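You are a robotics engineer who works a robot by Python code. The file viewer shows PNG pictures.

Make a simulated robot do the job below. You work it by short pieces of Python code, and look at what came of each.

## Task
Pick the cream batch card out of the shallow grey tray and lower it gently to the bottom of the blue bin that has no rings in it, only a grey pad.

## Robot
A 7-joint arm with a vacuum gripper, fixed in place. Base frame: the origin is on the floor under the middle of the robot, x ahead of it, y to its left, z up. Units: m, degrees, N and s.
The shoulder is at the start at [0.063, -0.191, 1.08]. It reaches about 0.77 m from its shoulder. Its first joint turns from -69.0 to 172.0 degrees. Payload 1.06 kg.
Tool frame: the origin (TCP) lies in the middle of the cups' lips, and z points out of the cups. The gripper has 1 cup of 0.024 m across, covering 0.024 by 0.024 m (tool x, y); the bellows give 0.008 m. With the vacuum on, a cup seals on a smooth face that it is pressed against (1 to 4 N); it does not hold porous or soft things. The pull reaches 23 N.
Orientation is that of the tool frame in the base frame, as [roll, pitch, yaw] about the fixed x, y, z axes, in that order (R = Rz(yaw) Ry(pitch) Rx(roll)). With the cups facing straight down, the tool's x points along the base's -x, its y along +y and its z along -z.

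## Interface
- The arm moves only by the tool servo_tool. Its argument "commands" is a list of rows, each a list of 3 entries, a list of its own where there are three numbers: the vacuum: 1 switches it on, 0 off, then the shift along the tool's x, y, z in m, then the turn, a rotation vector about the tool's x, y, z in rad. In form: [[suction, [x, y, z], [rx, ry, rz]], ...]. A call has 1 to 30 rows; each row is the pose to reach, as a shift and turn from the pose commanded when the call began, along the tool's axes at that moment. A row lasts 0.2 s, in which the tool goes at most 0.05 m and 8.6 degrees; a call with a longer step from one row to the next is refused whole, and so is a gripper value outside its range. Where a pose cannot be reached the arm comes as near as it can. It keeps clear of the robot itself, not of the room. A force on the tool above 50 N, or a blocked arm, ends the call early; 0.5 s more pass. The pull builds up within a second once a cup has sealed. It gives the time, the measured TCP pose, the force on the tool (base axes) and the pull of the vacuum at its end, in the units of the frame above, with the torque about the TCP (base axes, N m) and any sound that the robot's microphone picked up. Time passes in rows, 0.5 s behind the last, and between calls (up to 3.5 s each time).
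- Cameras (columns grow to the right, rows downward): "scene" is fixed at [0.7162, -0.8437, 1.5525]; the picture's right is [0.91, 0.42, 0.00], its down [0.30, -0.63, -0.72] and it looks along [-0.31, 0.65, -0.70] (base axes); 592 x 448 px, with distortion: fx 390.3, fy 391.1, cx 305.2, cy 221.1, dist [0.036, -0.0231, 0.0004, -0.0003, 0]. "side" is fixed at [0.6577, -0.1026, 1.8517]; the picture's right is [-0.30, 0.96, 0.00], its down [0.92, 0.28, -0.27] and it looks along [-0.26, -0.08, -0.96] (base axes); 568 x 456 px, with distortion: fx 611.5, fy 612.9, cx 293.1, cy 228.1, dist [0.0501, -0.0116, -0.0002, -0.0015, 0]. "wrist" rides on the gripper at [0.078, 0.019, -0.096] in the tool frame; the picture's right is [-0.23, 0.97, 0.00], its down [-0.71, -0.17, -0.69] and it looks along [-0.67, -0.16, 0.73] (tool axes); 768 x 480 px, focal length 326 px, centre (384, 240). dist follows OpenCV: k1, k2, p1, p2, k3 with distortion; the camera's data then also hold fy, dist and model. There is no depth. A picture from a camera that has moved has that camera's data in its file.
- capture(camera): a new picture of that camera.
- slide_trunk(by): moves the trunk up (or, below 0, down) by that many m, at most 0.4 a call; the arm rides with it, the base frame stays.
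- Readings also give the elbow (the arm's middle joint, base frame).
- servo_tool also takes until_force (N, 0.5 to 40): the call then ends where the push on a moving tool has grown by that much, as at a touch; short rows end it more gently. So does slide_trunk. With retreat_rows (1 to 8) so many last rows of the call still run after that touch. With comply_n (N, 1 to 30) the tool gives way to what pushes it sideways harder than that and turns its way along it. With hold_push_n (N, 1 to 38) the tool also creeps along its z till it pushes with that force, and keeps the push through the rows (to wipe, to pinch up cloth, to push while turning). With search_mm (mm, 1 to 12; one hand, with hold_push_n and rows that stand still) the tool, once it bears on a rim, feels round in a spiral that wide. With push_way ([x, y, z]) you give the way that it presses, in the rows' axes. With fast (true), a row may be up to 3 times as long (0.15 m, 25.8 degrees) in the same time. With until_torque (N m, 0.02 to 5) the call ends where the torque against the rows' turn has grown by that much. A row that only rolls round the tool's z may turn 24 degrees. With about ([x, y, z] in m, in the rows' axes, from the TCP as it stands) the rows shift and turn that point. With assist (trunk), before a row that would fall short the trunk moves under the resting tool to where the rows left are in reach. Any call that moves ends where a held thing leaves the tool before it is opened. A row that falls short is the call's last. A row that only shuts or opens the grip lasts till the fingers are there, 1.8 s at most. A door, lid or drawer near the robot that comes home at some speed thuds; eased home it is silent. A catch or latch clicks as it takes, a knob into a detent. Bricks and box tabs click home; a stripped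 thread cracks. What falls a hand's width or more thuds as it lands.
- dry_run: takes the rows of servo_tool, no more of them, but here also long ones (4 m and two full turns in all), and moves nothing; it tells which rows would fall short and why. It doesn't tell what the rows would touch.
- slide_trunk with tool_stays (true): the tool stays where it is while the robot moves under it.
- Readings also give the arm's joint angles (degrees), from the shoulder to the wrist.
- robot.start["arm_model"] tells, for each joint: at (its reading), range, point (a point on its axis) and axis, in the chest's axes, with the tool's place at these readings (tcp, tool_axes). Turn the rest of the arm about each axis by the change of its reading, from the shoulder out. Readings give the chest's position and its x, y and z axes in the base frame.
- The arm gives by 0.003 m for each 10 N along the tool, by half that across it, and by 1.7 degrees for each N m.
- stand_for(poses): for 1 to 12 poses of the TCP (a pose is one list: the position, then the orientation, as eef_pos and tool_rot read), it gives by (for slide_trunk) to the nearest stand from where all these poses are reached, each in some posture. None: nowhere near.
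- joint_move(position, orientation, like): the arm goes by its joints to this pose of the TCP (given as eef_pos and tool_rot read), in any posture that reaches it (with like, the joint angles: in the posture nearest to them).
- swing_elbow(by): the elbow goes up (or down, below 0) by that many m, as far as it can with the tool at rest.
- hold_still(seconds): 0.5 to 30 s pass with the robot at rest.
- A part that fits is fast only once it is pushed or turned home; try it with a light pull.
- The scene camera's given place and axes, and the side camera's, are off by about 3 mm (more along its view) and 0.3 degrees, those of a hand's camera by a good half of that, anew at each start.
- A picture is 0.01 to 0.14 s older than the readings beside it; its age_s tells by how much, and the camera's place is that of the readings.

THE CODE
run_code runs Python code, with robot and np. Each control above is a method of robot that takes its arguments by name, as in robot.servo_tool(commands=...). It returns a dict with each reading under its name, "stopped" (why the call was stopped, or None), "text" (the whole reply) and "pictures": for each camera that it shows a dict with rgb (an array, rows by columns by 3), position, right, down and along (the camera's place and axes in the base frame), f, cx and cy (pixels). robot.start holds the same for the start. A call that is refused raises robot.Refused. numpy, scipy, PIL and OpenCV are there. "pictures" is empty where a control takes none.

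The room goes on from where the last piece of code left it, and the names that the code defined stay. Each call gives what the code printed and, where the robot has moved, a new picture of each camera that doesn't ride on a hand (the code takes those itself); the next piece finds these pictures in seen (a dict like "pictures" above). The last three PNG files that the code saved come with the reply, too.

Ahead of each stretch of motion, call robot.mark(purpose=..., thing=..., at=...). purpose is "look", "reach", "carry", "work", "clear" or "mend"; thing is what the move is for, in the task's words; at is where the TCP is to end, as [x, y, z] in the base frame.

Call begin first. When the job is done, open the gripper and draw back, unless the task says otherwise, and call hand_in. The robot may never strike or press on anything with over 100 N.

Request:
begin()

```text
The code runs in /workdir/runs/start0.
clock: 0.0
eef_pos: [0.3217, -0.4495, 1.1547]
tool_rot: [180.0, 0.0, 179.9]
force: [-0.1, -1.2, -0.1]
torque: [0.02, 0.05, 0.02]
pull: 0.0
joint angles: [146.0, -7.7, 64.9, 103.3, 54.1, 108.0, 72.0]
elbow: [0.3218, -0.1769, 1.2325]
trunk travel left (down, up): [-0.374, 0.118]
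chest position: [0.0445, 0.0002, 1.0879]
chest axes: [[0.8859, -0.0002, -0.4638], [0.0002, 1.0, 0.0], [0.4638, -0.0001, 0.8859]]
at 0 s; pictures: scene, side
```

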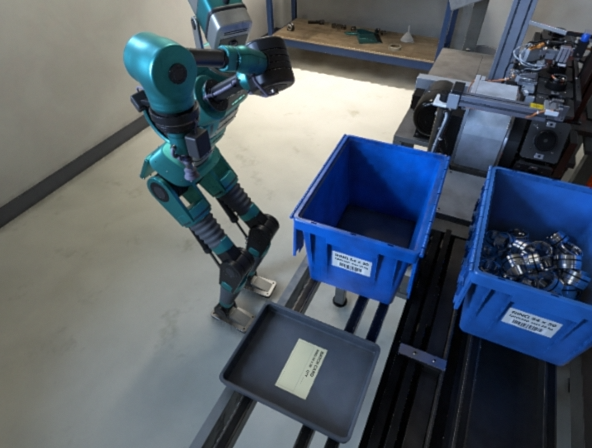

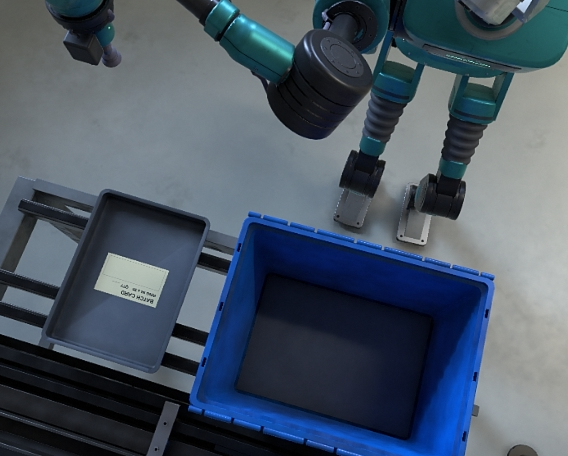

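```python
import cv2, json
from PIL import Image
S=robot.start
print(S.keys())
print(S['text'])
print(S['arm_model'])
for k,p in S['pictures'].items():
    print(k,{a:b for a,b in p.items() if a!='rgb'})
    Image.fromarray(p['rgb']).resize((p['rgb'].shape[1]*3,p['rgb'].shape[0]*3),Image.BICUBIC).save(k+'_big.png')
w=robot.capture(camera='wrist')
p=w['pictures']['wrist']
print({a:b for a,b in p.items() if a!='rgb'})
Image.fromarray(p['rgb']).save('wrist0.png')
W0=p
```

```text
dict_keys(['stopped', 'text', 'clock', 'eef_pos', 'tool_rot', 'force', 'torque', 'pull', 'joint angles', 'elbow', 'trunk travel left (down, up)', 'chest position', 'chest axes', 'pictures', 'arm_model'])
clock: 0.0
eef_pos: [0.3217, -0.4495, 1.1547]
tool_rot: [180.0, 0.0, 179.9]
force: [-0.1, -1.2, -0.1]
torque: [0.02, 0.05, 0.02]
pull: 0.0
joint angles: [146.0, -7.7, 64.9, 103.3, 54.1, 108.0, 72.0]
elbow: [0.3218, -0.1769, 1.2325]
trunk travel left (down, up): [-0.374, 0.118]
chest position: [0.0445, 0.0002, 1.0879]
chest axes: [[0.8859, -0.0002, -0.4638], [0.0002, 1.0, 0.0], [0.4638, -0.0001, 0.8859]]
{'at': [146.05, -7.71, 64.92, 103.32, 54.08, 108.04, 72.01], 'range': [[-66.0, 170.0], [-23.0, 147.0], [-147.0, 147.0], [2.0, 144.0], [-164.0, 164.0], [-115.0, 115.0], [-172.0, 172.0]], 'point': [[0.02, -0.1244, 0.0], [0.02, -0.1914, 0.0], [0.0701, -0.1793, 0.0744], [0.1788, -0.1768, 0.2576], [0.1564, -0.2595, 0.2952], [0.13, -0.449, 0.3477], [0.1555, -0.4491, 0.299]], 'axis': [[0.0, -1.0, 0.0], [0.8295, 0.0, -0.5585], [0.5535, 0.1341, 0.822], [0.783, -0.4201, -0.4587], [-0.4037, -0.9043, 0.139], [0.8426, -0.3083, 0.4417], [0.4641, -0.0008, -0.8858]], 'slides': [False, False, False, False, False, False, False], 'tcp': [0.2149, -0.4492, 0.1856], 'tool_axes': [[-0.8858, -0.0007, -0.4641], [-0.0002, 1.0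, -0.001], [0.4641, -0.0008, -0.8858]]}
scene {'position': array([ 0.7162, -0.8437,  1.5525]), 'right': array([0.9054, 0.4246, 0.    ]), 'down': array([ 0.2952, -0.6294, -0.7189]), 'along': array([-0.3052,  0.6508, -0.6952]), 'f': 390.3, 'cx': 305.2, 'cy': 221.1, 'fy': 391.1, 'dist': array([ 0.036 , -0.0231,  0.0004, -0.0003,  0.    ]), 'model': 'radial', 'age_s': 0.115}
wrist {'position': array([ 0.2436, -0.429 ,  1.2496]), 'right': array([ 0.2333,  0.9724, -0.0013]), 'down': array([ 0.7091, -0.1693,  0.6845]), 'along': array([ 0.6654, -0.1606, -0.729 ]), 'f': 326.3, 'cx': 384.0, 'cy': 240.0, 'age_s': 0.045}
side {'position': array([ 0.6577, -0.1026,  1.8517]), 'right': array([-0.2956,  0.9553,  0.    ]), 'down': array([ 0.9197,  0.2846, -0.2704]), 'along': array([-0.2583, -0.0799, -0.9628]), 'f': 611.5, 'cx': 293.1, 'cy': 228.1, 'fy': 612.9, 'dist': array([ 0.0501, -0.0116, -0.0002, -0.0015,  0.    ]), 'model': 'radial', 'age_s': 0.103}
{'position': array([ 0.2436, -0.429 ,  1.2496]), 'right': array([ 0.2333,  0.9724, -0.0013]), 'down': array([ 0.7091, -0.1693,  0.6845]), 'along': array([ 0.6654, -0.1606, -0.729 ]), 'f': 326.3, 'cx': 384.0, 'cy': 240.0, 'age_s': 0.045}
at 0 s; pictures: scene_big.png, side_big.png, wrist0.png
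```

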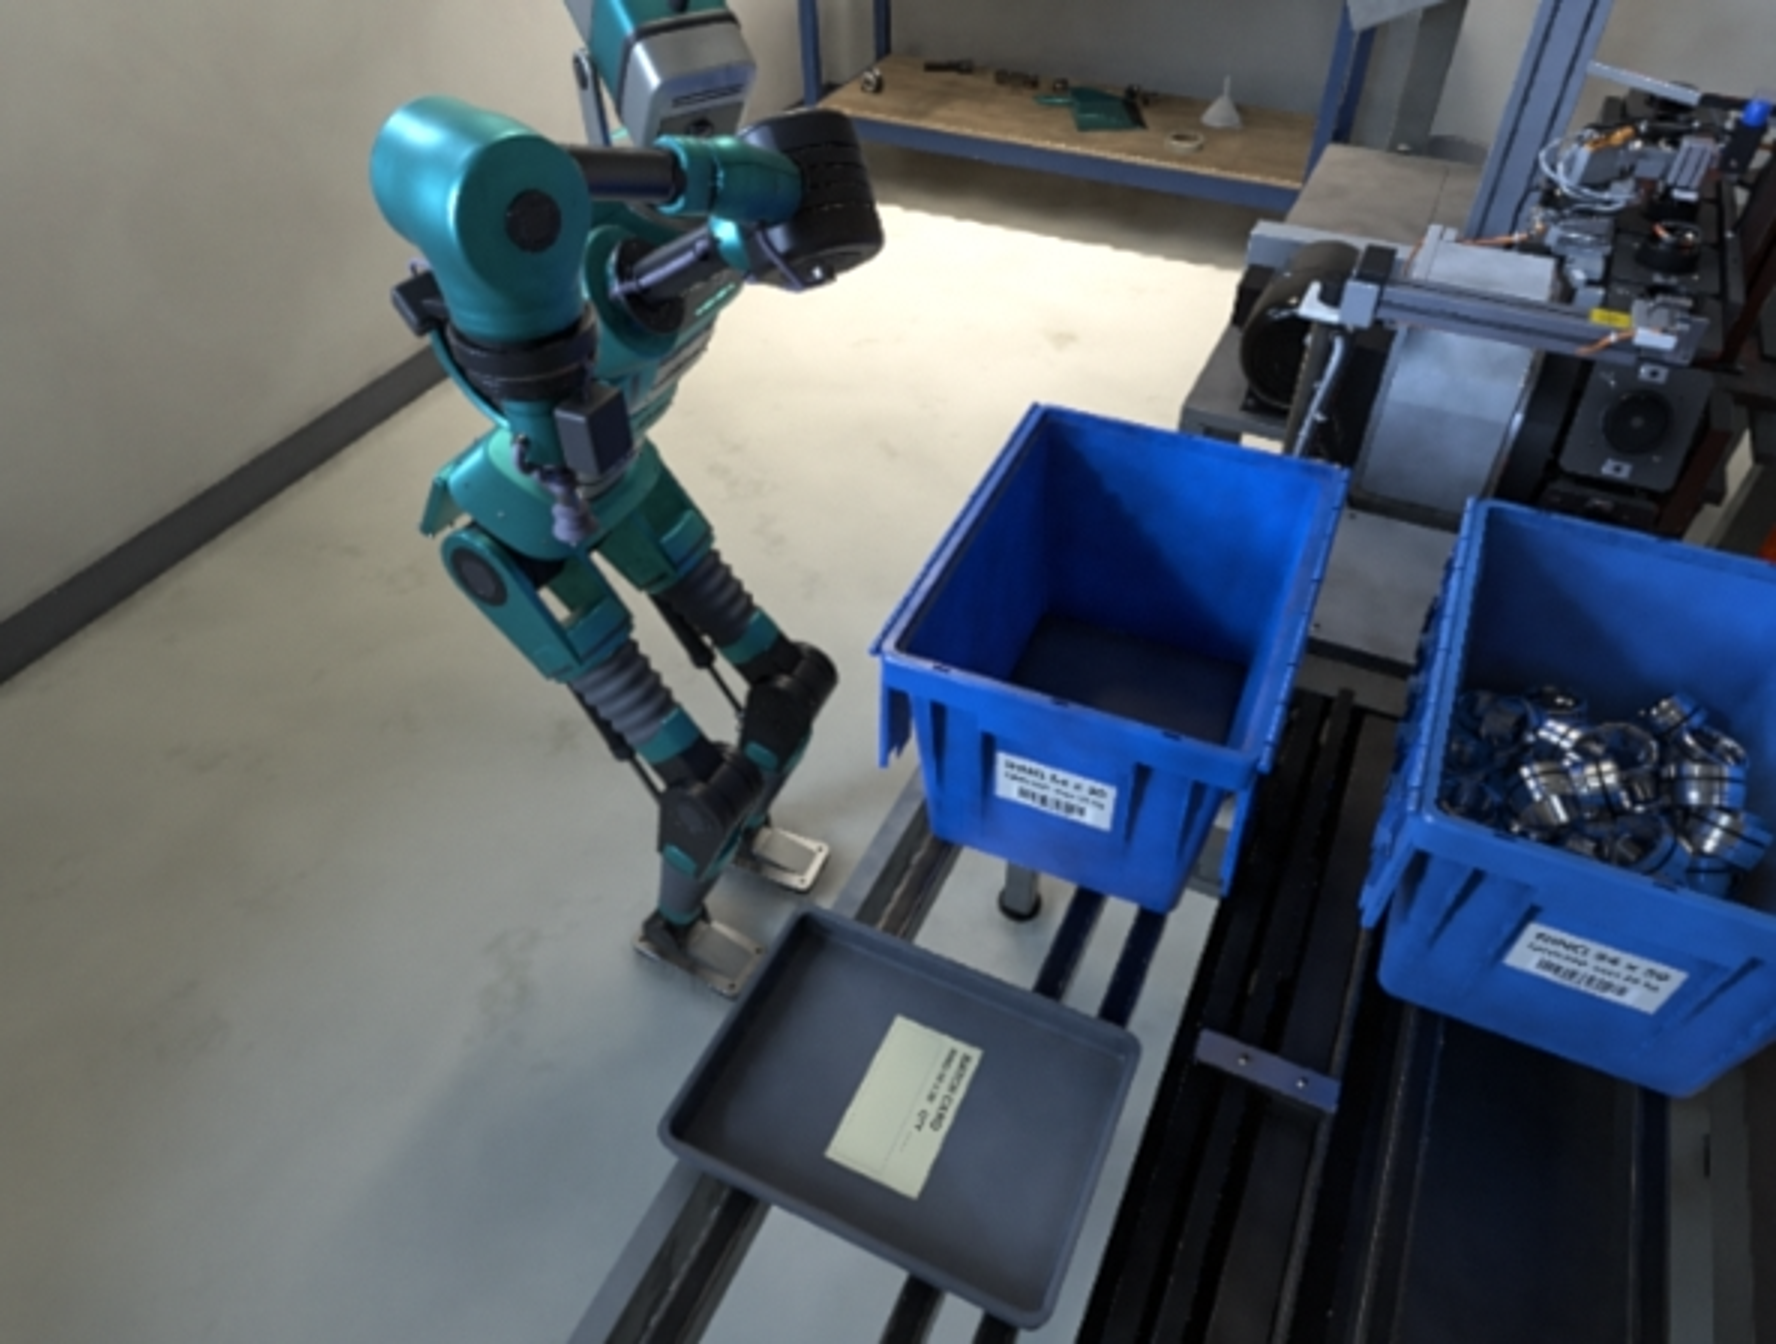

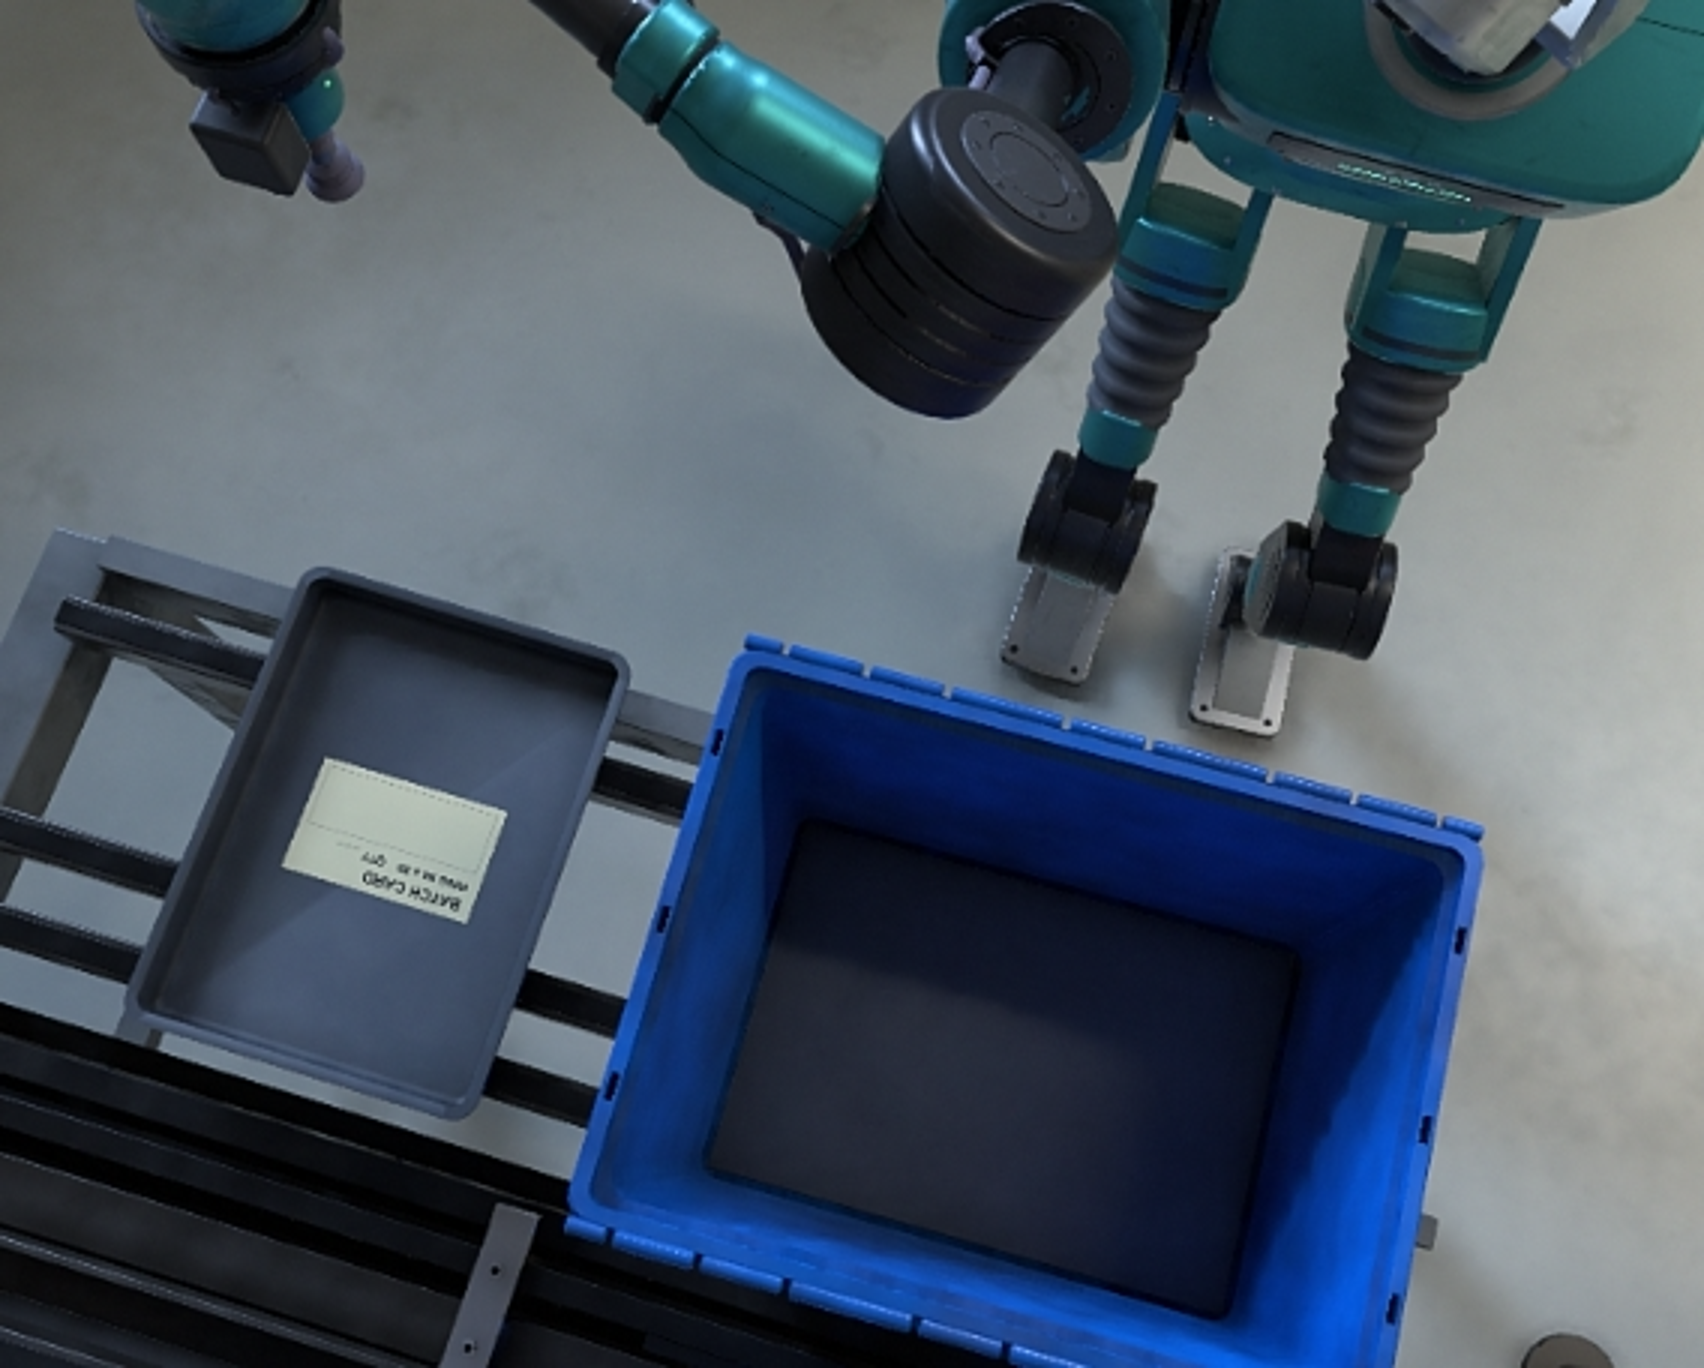

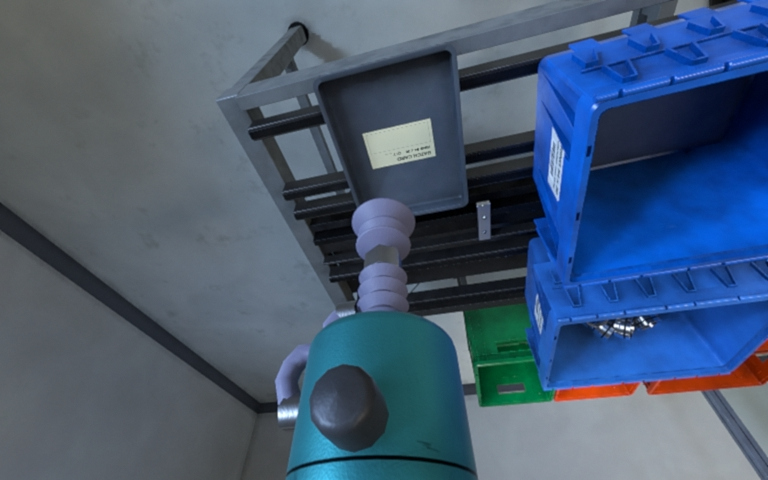

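```python
from scipy.spatial.transform import Rotation as Rot
SC=S['pictures']['scene']; SI=S['pictures']['side']
def Kd(p):
    return np.array([[p['f'],0,p['cx']],[0,p.get('fy',p['f']),p['cy']],[0,0,1.]]), np.array(p.get('dist',np.zeros(5)),float)
def ray(p,uv):
    K,d=Kd(p)
    x,y=cv2.undistortPoints(np.array([[uv]],float),K,d)[0,0]
    v=x*p['right']+y*p['down']+p['along']
    return np.array(p['position']),v/np.linalg.norm(v)
def proj(p,X):
    K,d=Kd(p)
    R=np.array([p['right'],p['down'],p['along']])
    Xc=(np.atleast_2d(X)-p['position'])@R.T
    return cv2.projectPoints(Xc,np.zeros(3),np.zeros(3),K,d)[0][:,0]
def tri(obs):
    A=np.zeros((3,3));b=np.zeros(3);rs=[ray(*o) for o in obs]
    for o,v in rs:
        M=np.eye(3)-np.outer(v,v);A+=M;b+=M@o
    X=np.linalg.solve(A,b)
    return X,[round(1000*np.linalg.norm(np.cross(X-o,v)),1) for o,v in rs]
def onz(p,uv,z):
    o,v=ray(p,uv);return o+v*(z-o[2])/v[2]
b3=lambda u,v:((u+.5)/3-.5,(v+.5)/3-.5)
np.set_printoptions(precision=4,suppress=True)
cs={'A':((899,1015),(507,811),(430,119)),'B':((983,1049),(467,924),(436,156)),'C':((917,1198),(282,867),(373,169)),'D':((825,1155),(326,758),(363,134))}
CC={}
for k,(a,b,c) in cs.items():
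    X,e=tri([(SC,b3(*a)),(SI,b3(*b)),(W0,c)]);CC[k]=X
    print(k,X,e,tri([(SC,b3(*a)),(SI,b3(*b))]))
print(np.mean(list(CC.values()),0))
print('bin rim')
for a,b in [((872,652),(748,637)),((1035,404),(1484,826)),((1268,772),(565,1230))]:
    print(tri([(SC,b3(*a)),(SI,b3(*b))]))
print('inner rim')
for a,b in [((895,648),(752,668)),((1045,415),(1462,853)),((1245,750),(588,1198))]:
    print(tri([(SC,b3(*a)),(SI,b3(*b))]))
print('pad')
for a,b in [((1045,614),(1298,950)),((1250,668),(1228,1318))]:
    print(tri([(SC,b3(*a)),(SI,b3(*b))]))
print('tray')
for a,b in [((803,905),(630,657)),((1140,1040),(468,1118)),((1040,1328),(124,1015)),((658,1138),(312,567))]:
    print(tri([(SC,b3(*a)),(SI,b3(*b))]))
def crop(p,box,s,name,g=1.0):
    im=p['rgb'][box[1]:box[3],box[0]:box[2]]
    im=(255*(im/255.)**g).astype(np.uint8)
    Image.fromarray(im).resize((im.shape[1]*s,im.shape[0]*s),Image.BICUBIC).save(name)
crop(SC,(280,120,460,320),6,'a.png',.55)
crop(SI,(180,200,510,456),4,'b.png',.55)
crop(W0,(300,0,768,330),3,'c.png',.7)
```

```text
A [ 0.4954 -0.4061  0.6812] [np.float64(0.4), np.float64(0.5), np.float64(0.3)] (array([ 0.4955, -0.4059,  0.6814]), [np.float64(0.4), np.float64(0.4)])
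B [ 0.5702 -0.4047  0.6817] [np.float64(1.6), np.float64(1.9), np.float64(0.6)] (array([ 0.5704, -0.4045,  0.6823]), [np.float64(1.7), np.float64(1.7)])
C [ 0.5706 -0.5304  0.68  ] [np.float64(1.1), np.float64(1.5), np.float64(0.5)] (array([ 0.571 , -0.5303,  0.6811]), [np.float64(1.3), np.float64(1.3)])
D [ 0.4956 -0.5306  0.6794] [np.float64(1.5), np.float64(1.6), np.float64(0.8)] (array([ 0.4958, -0.531 ,  0.6802]), [np.float64(1.5), np.float64(1.5)])
[ 0.533  -0.4679  0.6806]
bin rim
(array([ 0.4024, -0.255 ,  0.921 ]), [np.float64(0.9), np.float64(0.9)])
(array([0.3873, 0.1388, 0.9203]), [np.float64(0.4), np.float64(0.4)])
(array([ 0.7121, -0.2449,  0.9201]), [np.float64(1.9), np.float64(1.9)])
inner rim
(array([ 0.4189, -0.247 ,  0.925 ]), [np.float64(1.1), np.float64(1.1)])
(array([0.4019, 0.1323, 0.9148]), [np.float64(1.3), np.float64(1.3)])
(array([ 0.6936, -0.2383,  0.9276]), [np.float64(2.9), np.float64(2.9)])
pad
(array([0.4309, 0.1051, 0.6822]), [np.float64(1.0), np.float64(1.0)])
(array([0.6578, 0.1162, 0.6825]), [np.float64(0.4), np.float64(0.4)])
tray
(array([ 0.3804, -0.3592,  0.7037]), [np.float64(0.8), np.float64(0.8)])
(array([ 0.6818, -0.3562,  0.704 ]), [np.float64(1.6), np.float64(1.6)])
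(array([ 0.6839, -0.5786,  0.7036]), [np.float64(2.7), np.float64(2.7)])
(array([ 0.3828, -0.5795,  0.7019]), [np.float64(0.1), np.float64(0.1)])
at 0 s; pictures: a.png, b.png, c.png
```

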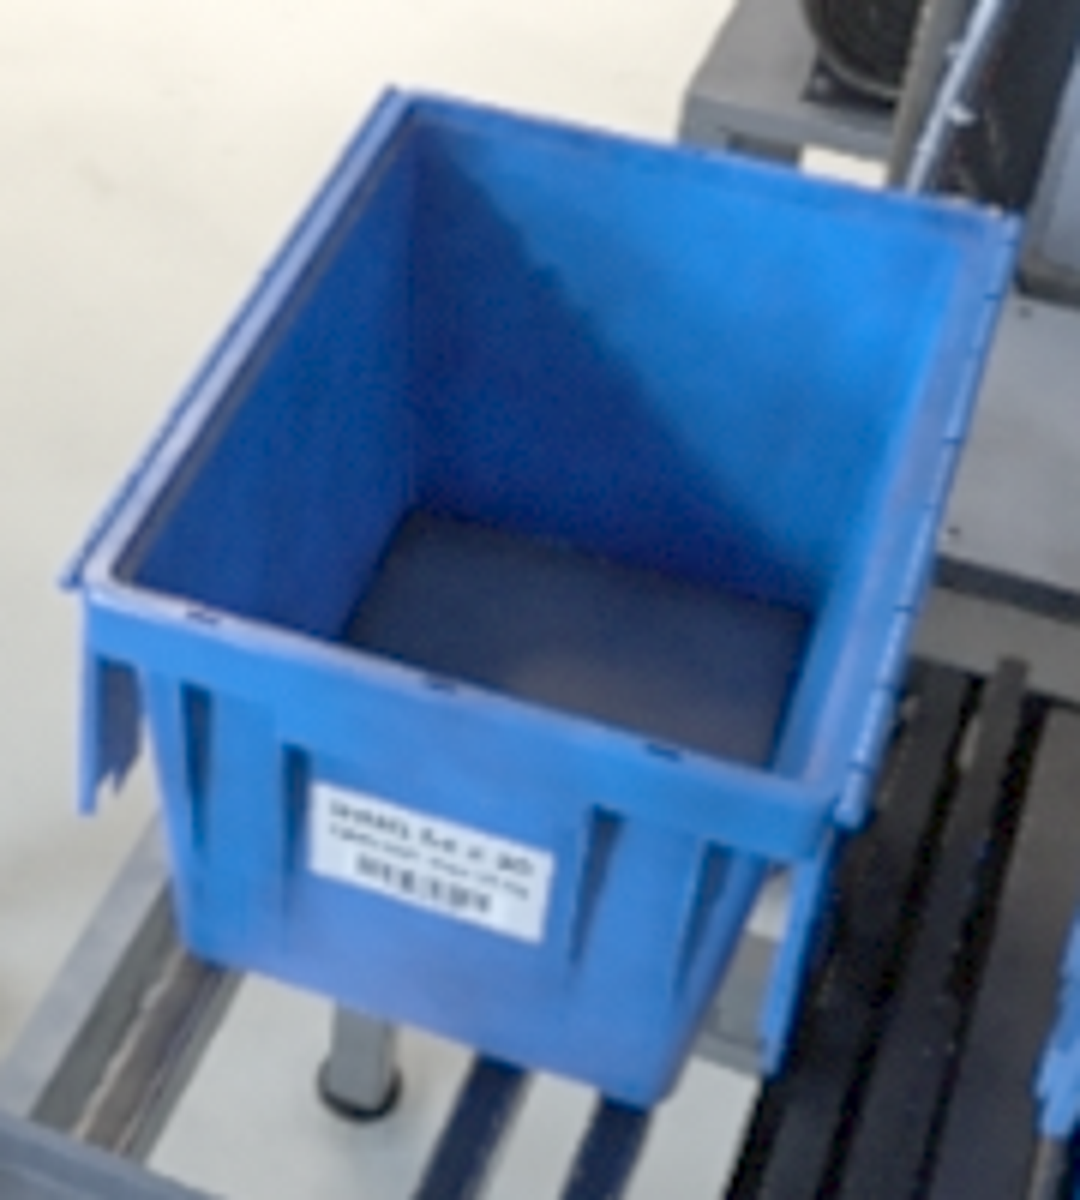

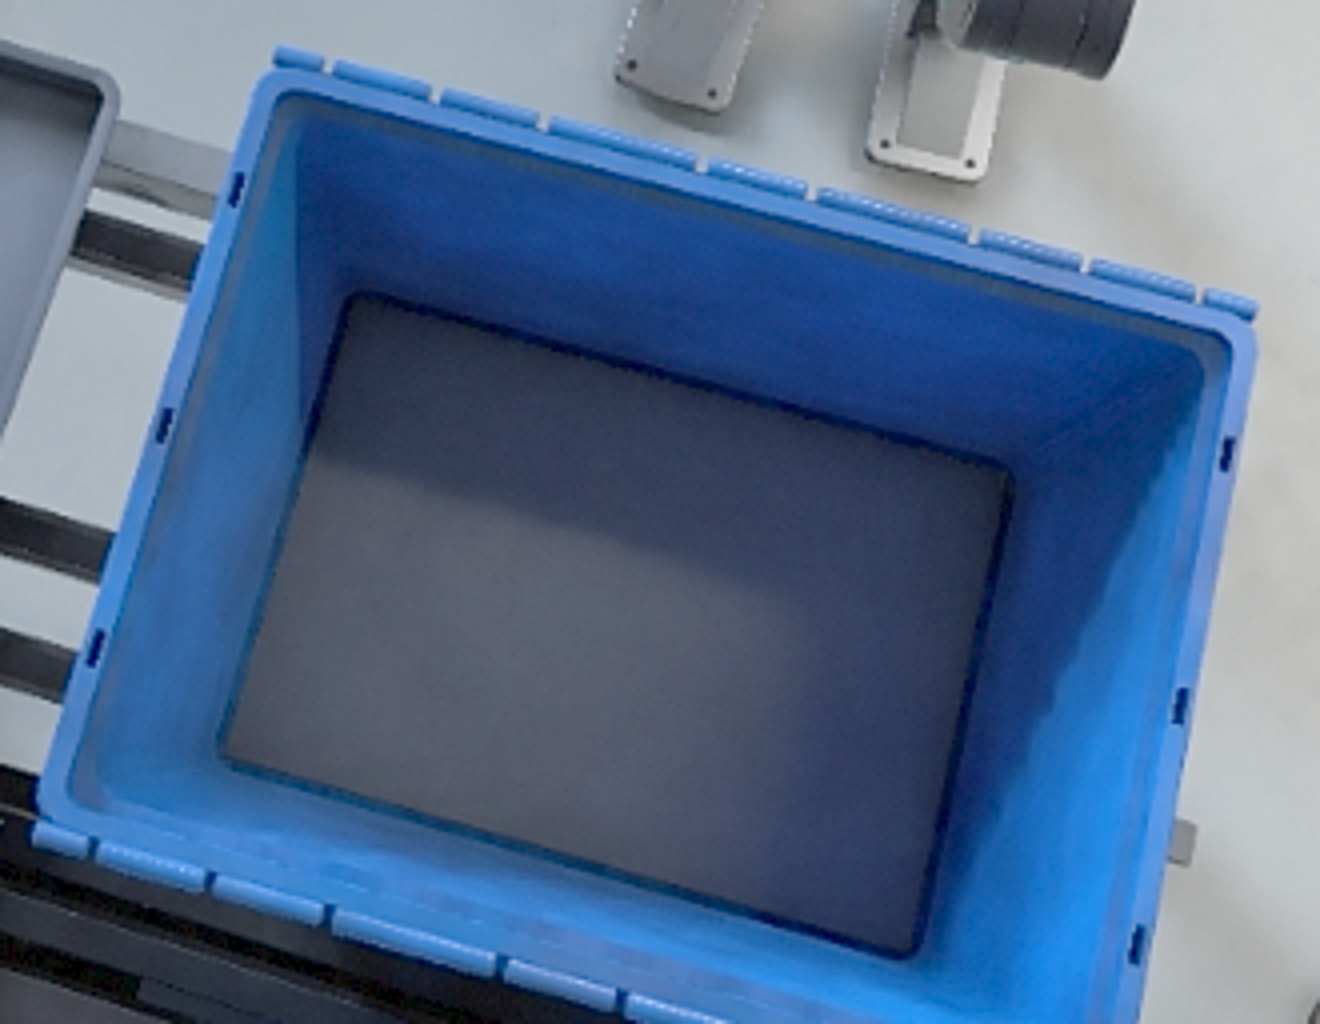

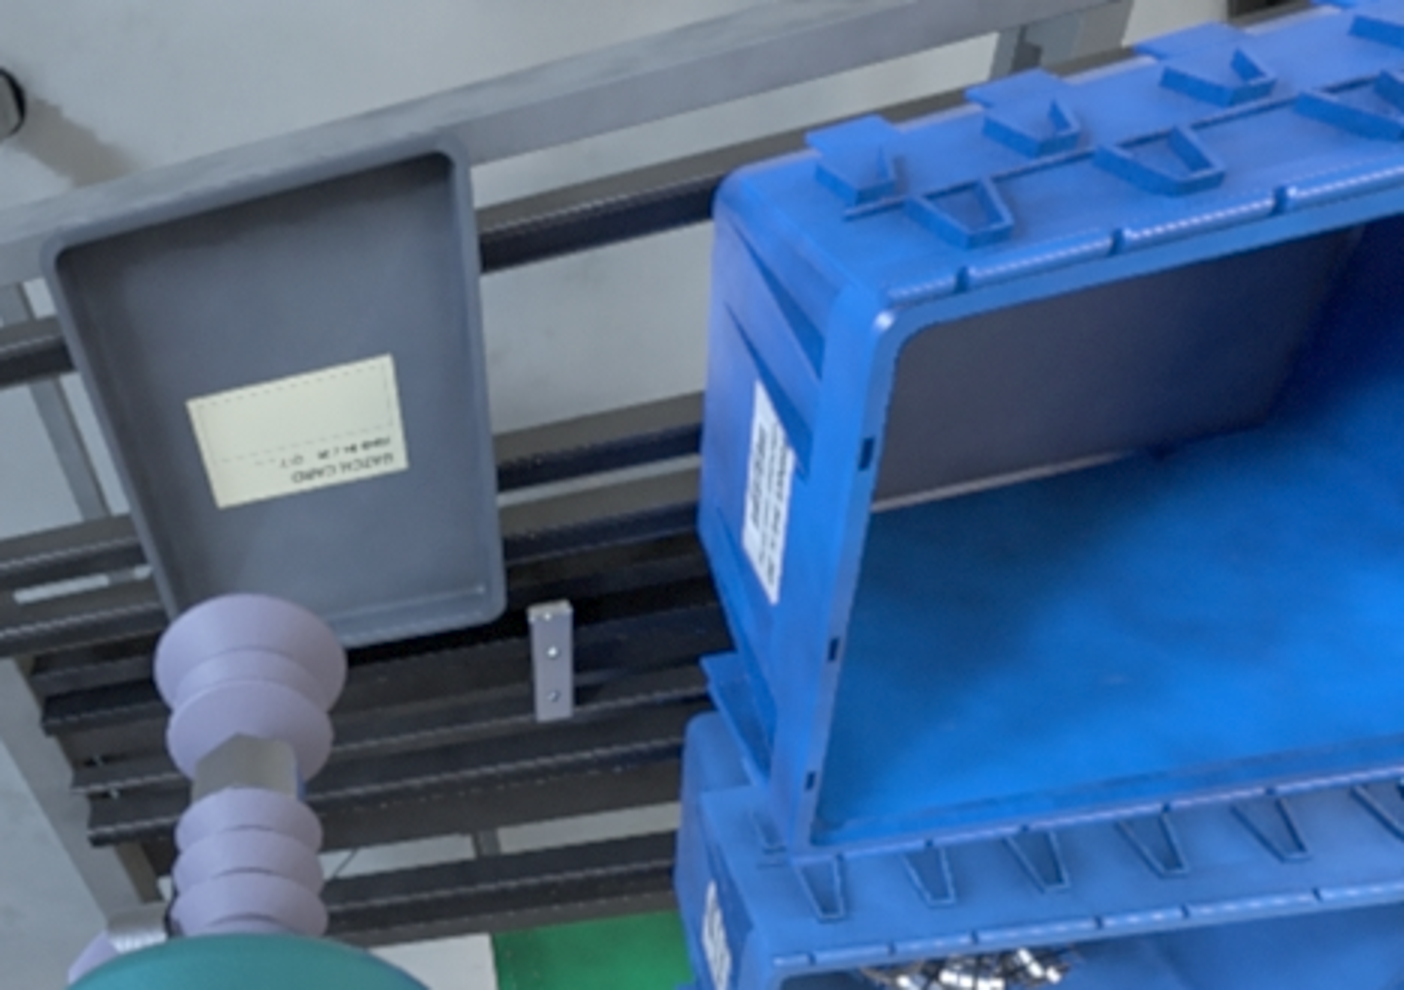

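```python
AM=S['arm_model']
at=np.array(AM['at']);PT=np.array(AM['point']);AX=np.array(AM['axis']);AX/=np.linalg.norm(AX,axis=1)[:,None]
RG=np.array(AM['range'])
def chest(r): return np.array(r['chest position']),np.array(r['chest axes']).T
def fk(q,ch):
    R=ch[1].copy();t=ch[0].copy();pts=[];axs=[];Ts=[]
    for i in range(7):
        pts.append(R@PT[i]+t);axs.append(R@AX[i])
        Ri=Rot.from_rotvec(AX[i]*np.radians(q[i]-at[i])).as_matrix()
        t=t+R@(PT[i]-Ri@PT[i]);R=R@Ri;Ts.append((R.copy(),t.copy()))
    return R@np.array(AM['tcp'])+t,R@np.array(AM['tool_axes']).T,np.array(pts),np.array(axs),Ts
ch0=chest(S)
p,R,pts,axs,_=fk(at,ch0);print(p,R,pts,axs,sep='\n')
padc=[onz(SI,((u+.5)/4-.5+180,(v+.5)/4-.5+200),0.682) for u,v in [(350,295),(1008,472),(912,958),(222,758)]]
print(np.array(padc),np.mean(padc,0))
rimc=[onz(SI,((u+.5)/4-.5+180,(v+.5)/4-.5+200),0.922) for u,v in [(280,85),(1235,335),(62,808)]]
print(np.array(rimc))
for pose in [[0.533,-0.468,0.68,180,0,180],[0.55,-0.055,0.68,180,0,180],[0.55,-0.055,0.98,180,0,180],[0.533,-0.468,0.98,180,0,180]]:
    print(pose,robot.stand_for(poses=[pose])['text'])
# overlay
for nm,cam in (('a',SC),('b',SI)):
    im=cv2.resize(cam['rgb'],None,fx=3,fy=3,interpolation=cv2.INTER_CUBIC)
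    uv=(proj(cam,np.vstack([pts,p]))+.5)*3-.5
    for i in range(8):
        cv2.circle(im,tuple(int(x) for x in uv[i]),5,(255,0,0),-1)
        if i: cv2.line(im,tuple(int(x) for x in uv[i-1]),tuple(int(x) for x in uv[i]),(255,255,0),1)
    Image.fromarray(im[:700,:1300]).save(nm+'.png')
```

```text
[ 0.3209 -0.4491  1.1527]
[[-1.     -0.0004  0.0003]
 [-0.0005  1.     -0.0008]
 [-0.0003 -0.0008 -1.    ]]
[[ 0.0622 -0.1242  1.0786]
 [ 0.0622 -0.1912  1.0786]
 [ 0.1411 -0.1791  1.1213]
 [ 0.3223 -0.1767  1.2332]
 [ 0.3199 -0.2594  1.2769]
 [ 0.3208 -0.4489  1.3356]
 [ 0.3208 -0.449   1.2807]]
[[-0.0002 -1.      0.    ]
 [ 0.4758 -0.0001 -0.8795]
 [ 0.8716  0.1339  0.4715]
 [ 0.4808 -0.4202 -0.7695]
 [-0.2933 -0.9042  0.3104]
 [ 0.9512 -0.3085  0.0005]
 [ 0.0003 -0.0008 -1.    ]]
[[ 0.446  -0.2209  0.682 ]
 [ 0.4346  0.1045  0.682 ]
 [ 0.6591  0.114   0.682 ]
 [ 0.6693 -0.2107  0.682 ]] [ 0.5523 -0.0533  0.682 ]
[[ 0.4173 -0.249   0.922 ]
 [ 0.4037  0.1325  0.922 ]
 [ 0.7004 -0.2385  0.922 ]]
[0.533, -0.468, 0.68, 180, 0, 180] by: -0.3
[0.55, -0.055, 0.68, 180, 0, 180] by: -0.2
[0.55, -0.055, 0.98, 180, 0, 180] by: 0.0
[0.533, -0.468, 0.98, 180, 0, 180] by: 0.0
at 0 s; pictures: scene, side, a.png, b.png
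```

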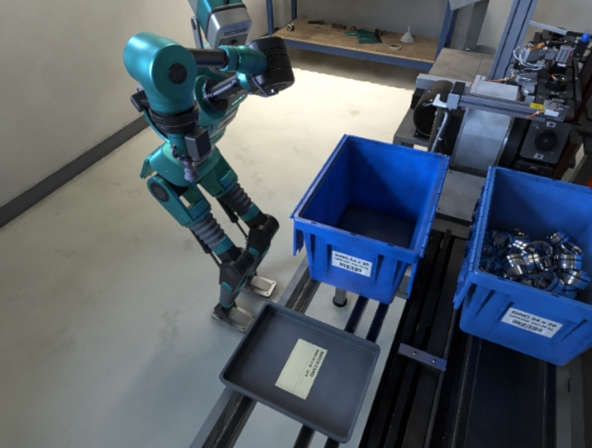

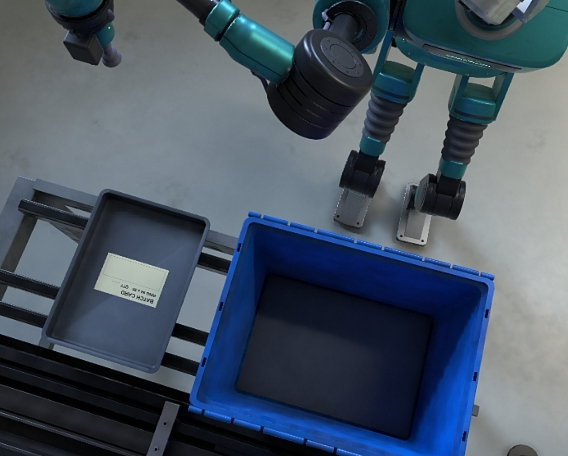

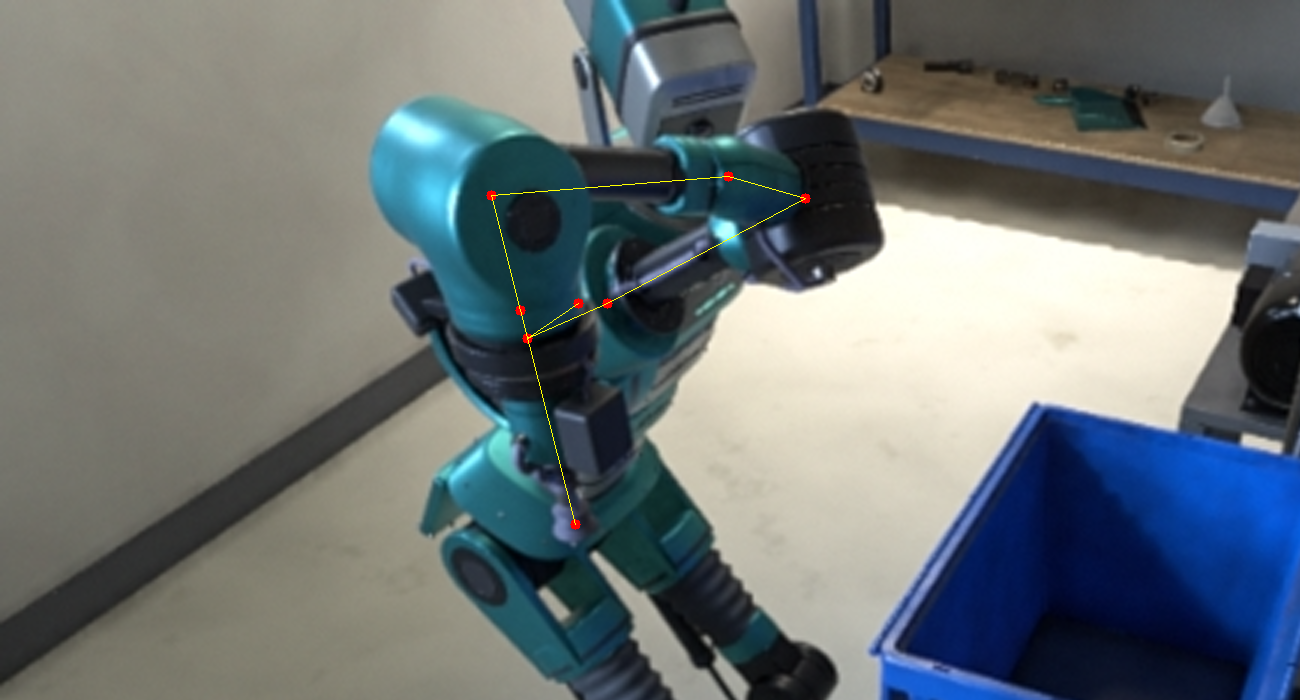

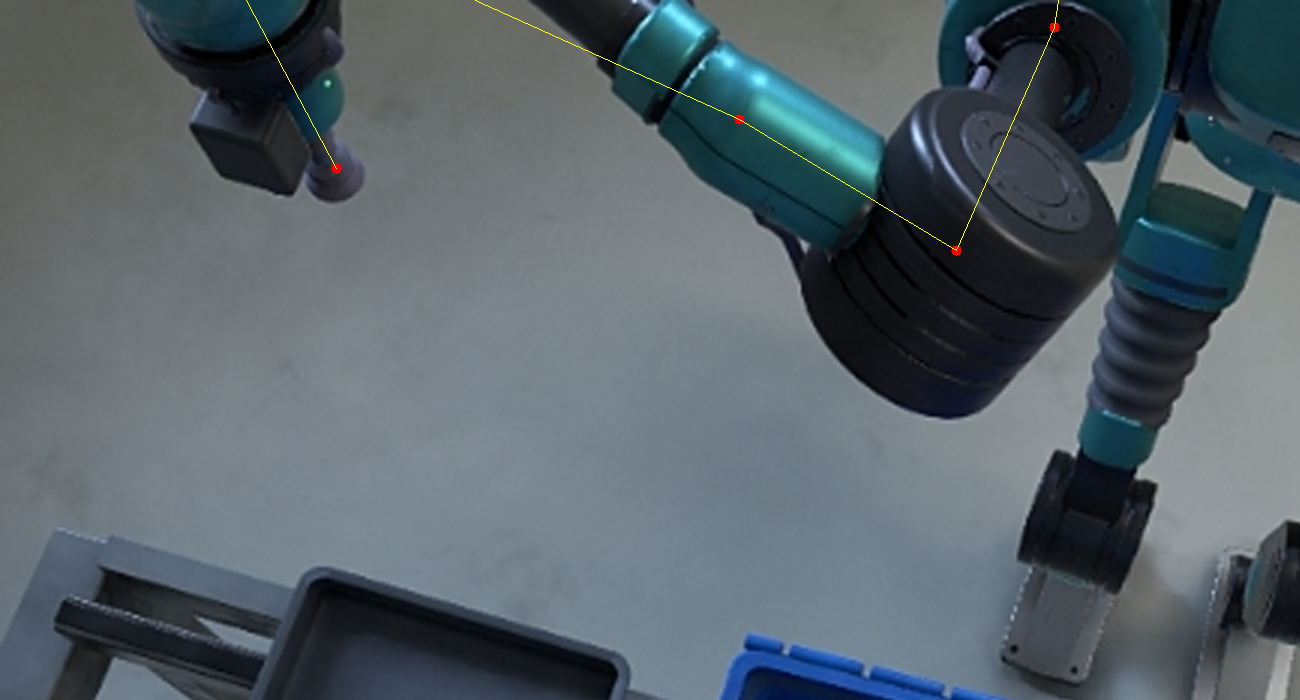

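```python
def Rm(rpy): return Rot.from_euler('xyz',rpy,degrees=True)
def rows_for(p0,R0,poses,suc):
    out=[]
    for p,R in poses:
        out.append([suc,[float(x) for x in R0.inv().apply(np.array(p)-p0)],[float(x) for x in (R0.inv()*R).as_rotvec()]])
    return out
p0=np.array(S['eef_pos']);R0=Rm(S['tool_rot']);RD=Rm([180,0,180])
import time
t=time.time()
r=robot.dry_run(commands=rows_for(p0,R0,[([0.533,-0.468,z],RD) for z in (0.85,0.8,0.75,0.72,0.7,0.675)],0));print(r)
r=robot.dry_run(commands=rows_for(p0,R0,[([0.55,-0.055,z],RD) for z in (1.0,0.85,0.8,0.75,0.72,0.7,0.675)],0));print(r['text'])
print(time.time()-t)
for z in (0.8,0.75,0.72,0.7,0.66,0.6,0.55):
    t=time.time()
    print(z,robot.stand_for(poses=[[0.533,-0.468,z,180,0,180]]),robot.stand_for(poses=[[0.55,-0.055,z,180,0,180]])['text'],time.time()-t)
```

```text
{'stopped': None, 'text': 'every row is in reach', 'every row is in reach': '', 'pictures': {}}
would fall short: row 1, 2, 3, 4, 5, 6, 7 (row 1: joint 2, 6 at its end (1 is at the shoulder); short by 0.361 m and 0.0 degrees; another posture of the arm reaches the last pose; with assist the robot looks for a place from which the rows are in reach)
0.6011362075805664
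0.8 {'stopped': None, 'text': 'by: -0.2', 'by': -0.2, 'pictures': {}} by: -0.2 0.2571079730987549
0.75 {'stopped': None, 'text': 'by: -0.2', 'by': -0.2, 'pictures': {}} by: -0.2 0.24843192100524902
0.72 {'stopped': None, 'text': 'by: -0.3', 'by': -0.3, 'pictures': {}} by: -0.2 0.2391359806060791
0.7 {'stopped': None, 'text': 'by: -0.3', 'by': -0.3, 'pictures': {}} by: -0.2 0.24978160858154297
0.66 {'stopped': None, 'text': 'by: -0.3', 'by': -0.3, 'pictures': {}} by: -0.2 0.25401806831359863
0.6 {'stopped': None, 'text': 'by: -0.3', 'by': -0.3, 'pictures': {}} by: -0.2 0.25178098678588867
0.55 {'stopped': None, 'text': 'by: -0.3', 'by': -0.3, 'pictures': {}} by: -0.3 0.3442370891571045
at 0 s; pictures: scene, side
```

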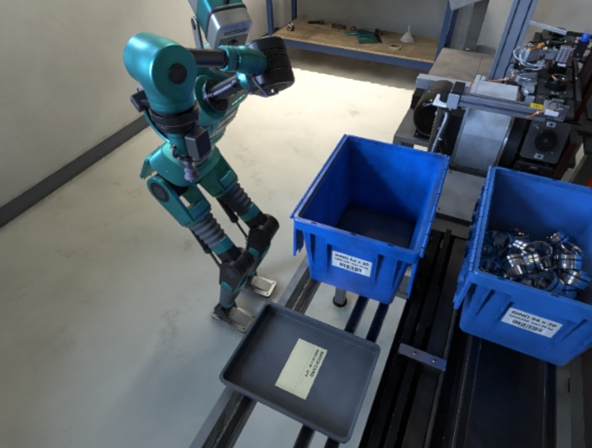

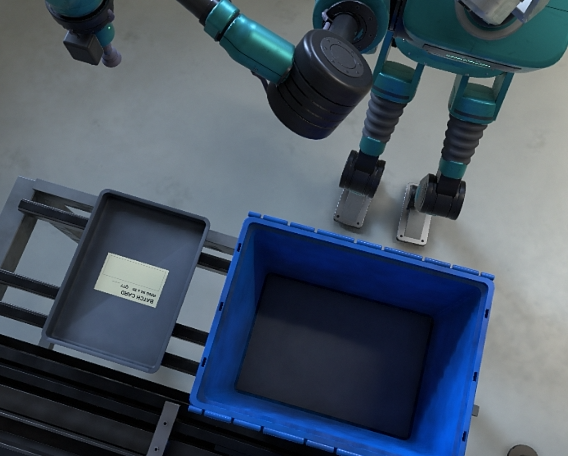

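```python
_,Rt0,pts0,axs0,Ts0=fk(at,ch0)
tcp0=fk(at,ch0)[0]
sph=[]  # link, world centre at start, radius, name
def add(l,a,b,r,n,name):
    for s in np.linspace(0,1,n): sph.append((l,a+(b-a)*s,r,name))
add(2,pts0[1],pts0[2],0.06,3,'shoulder')
add(2,pts0[2],pts0[2]+axs0[2]*0.17,0.035,8,'upper')
add(3,pts0[3]-axs0[3]*0.035,pts0[3]+axs0[3]*0.035,0.058,4,'elbow')
add(3,pts0[4]-axs0[4]*0.06,pts0[4]+axs0[4]*0.04,0.036,6,'fore_teal')
wc=pts0[4]+axs0[4]*((pts0[5]-pts0[4])@axs0[4]);print(wc,np.linalg.norm(wc-pts0[5]))
add(4,pts0[4]+axs0[4]*0.04,wc,0.022,10,'fore_tube')
add(4,wc-axs0[5]*0.005,pts0[5]+axs0[5]*0.005,0.046,5,'wrist')
add(5,pts0[5],pts0[6],0.038,3,'wrist2')
add(6,tcp0+Rt0@[0,0,-0.11],tcp0+Rt0@[0,0,-0.10],0.042,2,'flange')
add(6,tcp0+Rt0@[0.085,0.02,-0.105],tcp0+Rt0@[0.085,0.02,-0.105],0.027,1,'cam')
add(6,tcp0+Rt0@[-0.03,0,-0.08],tcp0+Rt0@[-0.03,0,-0.06],0.027,2,'box')
SPH=[(l,Ts0[l][0].T@(c-Ts0[l][1]),r,n) for l,c,r,n in sph]
SR=np.array([s[2] for s in SPH]);SN=[s[3] for s in SPH]
def spheres(q,ch):
    Ts=fk(q,ch)[4]
    return np.array([Ts[l][0]@c+Ts[l][1] for l,c,r,n in SPH])
def overlay(cam,q,ch,name,s=3):
    im=cv2.resize(cam['rgb'],None,fx=s,fy=s,interpolation=cv2.INTER_CUBIC)
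    C=spheres(q,ch);uv=(proj(cam,C)+.5)*s-.5
    for c,u,r in zip(C,uv,SR):
        d=(c-cam['position'])@cam['along']
        cv2.circle(im,(int(u[0]),int(u[1])),int(r*cam['f']*s/d),(255,255,0),1)
    Image.fromarray(im).save(name)
overlay(SC,at,ch0,'a.png',2);overlay(SI,at,ch0,'b.png',2)
# bin point cloud
from scipy.spatial import cKDTree
bc=np.array([0.552,-0.0533]);ba=np.radians(2.15);Rb=np.array([[np.cos(ba),-np.sin(ba)],[np.sin(ba),np.cos(ba)]])
def ring(hx,hy,z,c=bc,Rb=Rb):
    xs=np.linspace(-hx,hx,70);ys=np.linspace(-hy,hy,90)
    P=np.vstack([np.c_[xs,0*xs+hy],np.c_[xs,0*xs-hy],np.c_[0*ys+hx,ys],np.c_[0*ys-hx,ys]])@Rb.T+c
    return np.c_[P,np.full(len(P),z)]
cl=[ring(0.115+0.021*s,0.165+0.021*s,0.68+0.23*s) for s in np.linspace(0,1,50)]
cl+=[ring(0.141+d,0.19+d*.5,0.925) for d in (0,0.005,0.01,0.015,0.02)]
cl+=[ring(0.17,0.2,z) for z in np.linspace(0.76,0.91,30)]
BIN=cKDTree(np.vstack(cl))
def clear(q,ch):
    d=BIN.query(spheres(q,ch))[0]-SR
    i=d.argmin();return d[i],SN[i]
from scipy.optimize import least_squares
def ik(p,R,q3,q0,ch):
    idx=[0,1,3,4,5,6]
    def f(x):
        q=np.insert(x,2,q3);pp,RR=fk(q,ch)[:2]
        return np.r_[pp-p,0.3*Rot.from_matrix(RR@R.as_matrix().T).as_rotvec()]
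    x0=np.clip(np.array(q0,float)[idx],RG[idx,0]+.01,RG[idx,1]-.01)
    s=least_squares(f,x0,bounds=(RG[idx,0],RG[idx,1]),max_nfev=60)
    return np.insert(s.x,2,q3),np.linalg.norm(s.fun)
np.set_printoptions(precision=3,suppress=True,linewidth=160)
t=time.time()
for P in ([0.552,-0.053,0.68],[0.533,-0.468,0.678]):
  print(P)
  for q3 in (-145,-130,-110,-90,-45,0,90,145):
    for w in ([60,60,0],[-120,-60,150],[-60,60,0],[120,-60,-150]):
        q,e=ik(np.array(P),RD,q3,[100,10,q3,50]+w,ch0)
        if e<2e-3: print(q.round(0),round(e,4),fk(q,ch0)[2][3],clear(q,ch0))
print(time.time()-t)
```

```text
[ 0.2644 -0.4305  1.3356] 0.059355838747326334
[0.552, -0.053, 0.68]
[ 118.   -3. -145.   64.  123.  -43.   52.] 0.0 [ 0.363 -0.16   1.057] (np.float64(0.01333045505930915), 'cam')
[ 111.    2. -145.   40.  -46.   52. -155.] 0.0 [ 0.359 -0.187  1.019] (np.float64(0.013330453512815425), 'cam')
[ 111.    2. -145.   40.  -46.   52. -155.] 0.0 [ 0.359 -0.187  1.019] (np.float64(0.013330368156961914), 'cam')
[ 112.    5. -130.   66.  103.  -51.   58.] 0.0 [ 0.362 -0.195  1.032] (np.float64(0.005536269884562711), 'fore_teal')
[ 107.    5. -130.   38.  -62.   57. -152.] 0.0 [ 0.356 -0.197  1.003] (np.float64(0.011543288074474044), 'fore_teal')
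[ 107.    5. -130.   38.  -62.   57. -152.] 0.0 [ 0.356 -0.197  1.003] (np.float64(0.01154329642752943), 'fore_teal')
[ 102.   11. -110.   66.   85.  -63.   59.] 0.0 [ 0.35  -0.221  0.99 ] (np.float64(-0.019318172416651944), 'fore_teal')
[ 101.    8. -110.   36.  -82.   64. -150.] 0.0 [ 0.349 -0.205  0.983] (np.float64(-0.007473937332377976), 'fore_teal')
[ 92.  12. -90.  65.  69. -75.  56.] 0.0 [ 0.333 -0.226  0.946] (np.float64(-0.0330218585705501), 'fore_teal')
[  95.    9.  -90.   37. -101.   70. -150.] 0.0 [ 0.342 -0.209  0.963] (np.float64(-0.026720330816814818), 'fore_teal')
[ 92.  12. -90.  65.  69. -75.  56.] 0.0 [ 0.333 -0.226  0.946] (np.float64(-0.03302186265016236), 'fore_teal')
[ 72.  -1. -45.  58.  29. -92.  38.] 0.0 [ 0.286 -0.165  0.876] (np.float64(-0.03207992688819347), 'fore_teal')
[ 72.  -1. -45.  58.  29. -92.  38.] 0.0 [ 0.286 -0.165  0.876] (np.float64(-0.03207992613026134), 'fore_teal')
[  81.    5.  -45.   41. -142.   84. -157.] 0.0 [ 0.316 -0.2    0.914] (np.float64(-0.03262024845736771), 'fore_teal')
[ 72.  -1. -45.  58.  29. -92.  38.] 0.0 [ 0.286 -0.165  0.876] (np.float64(-0.03207992639831948), 'fore_teal')
[ 70. -22.   0.  46. -16. -90.  15.] 0.0 [ 0.27  -0.077  0.89 ] (np.float64(-0.02767204208624789), 'fore_teal')
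[ 70. -22.   0.  46. -16. -90.  15.] 0.0 [ 0.27  -0.077  0.89 ] (np.float64(-0.02767194383211759), 'fore_teal')
[0.533, -0.468, 0.678]
[ 106.   31. -145.   28.  145.  -55.  -15.] 0.0 [ 0.319 -0.331  1.   ] (np.float64(0.06179001182487726), 'elbow')
[ 105.   36. -130.   35.  126.  -56.   -9.] 0.0 [ 0.309 -0.351  1.004] (np.float64(0.08669180217143294), 'elbow')
[ 100.   41. -110.   39.  107.  -60.   -3.] 0.0 [ 0.294 -0.367  0.994] (np.float64(0.10365621346450053), 'wrist')
[ 93.  42. -90.  41.  91. -65.  -2.] 0.0 [ 0.283 -0.372  0.977] (np.float64(0.1035188445155334), 'wrist')
[ 93.  42. -90.  41.  91. -65.  -2.] 0.0 [ 0.283 -0.372  0.977] (np.float64(0.10351884158940504), 'wrist')
[ 80.  35. -45.  36.  56. -77.  -8.] 0.0 [ 0.279 -0.35   0.938] (np.float64(0.07633146773048735), 'elbow')
[ 80.  35. -45.  36.  56. -77.  -8.] 0.0 [ 0.279 -0.35   0.938] (np.float64(0.07633146982486513), 'elbow')
[ 86.  23.   0.  14.  12. -75. -23.] 0.0007 [ 0.315 -0.307  0.959] (np.float64(0.018995274204996575), 'elbow')
[ 90.  15.  90.  39. 112.  74. 124.] 0.0 [ 0.315 -0.295  0.948] (np.float64(0.02397162184952209), 'fore_teal')
[107.  25. 145.  34.  50.  55. 129.] 0.0 [ 0.32  -0.333  1.005] (np.float64(0.04496262411999714), 'elbow')
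[107.  25. 145.  34.  50.  55. 129.] 0.0 [ 0.32  -0.333  1.005] (np.float64(0.04496261222461053), 'elbow')
1.4235453605651855
at 0 s; pictures: a.png, b.png
```

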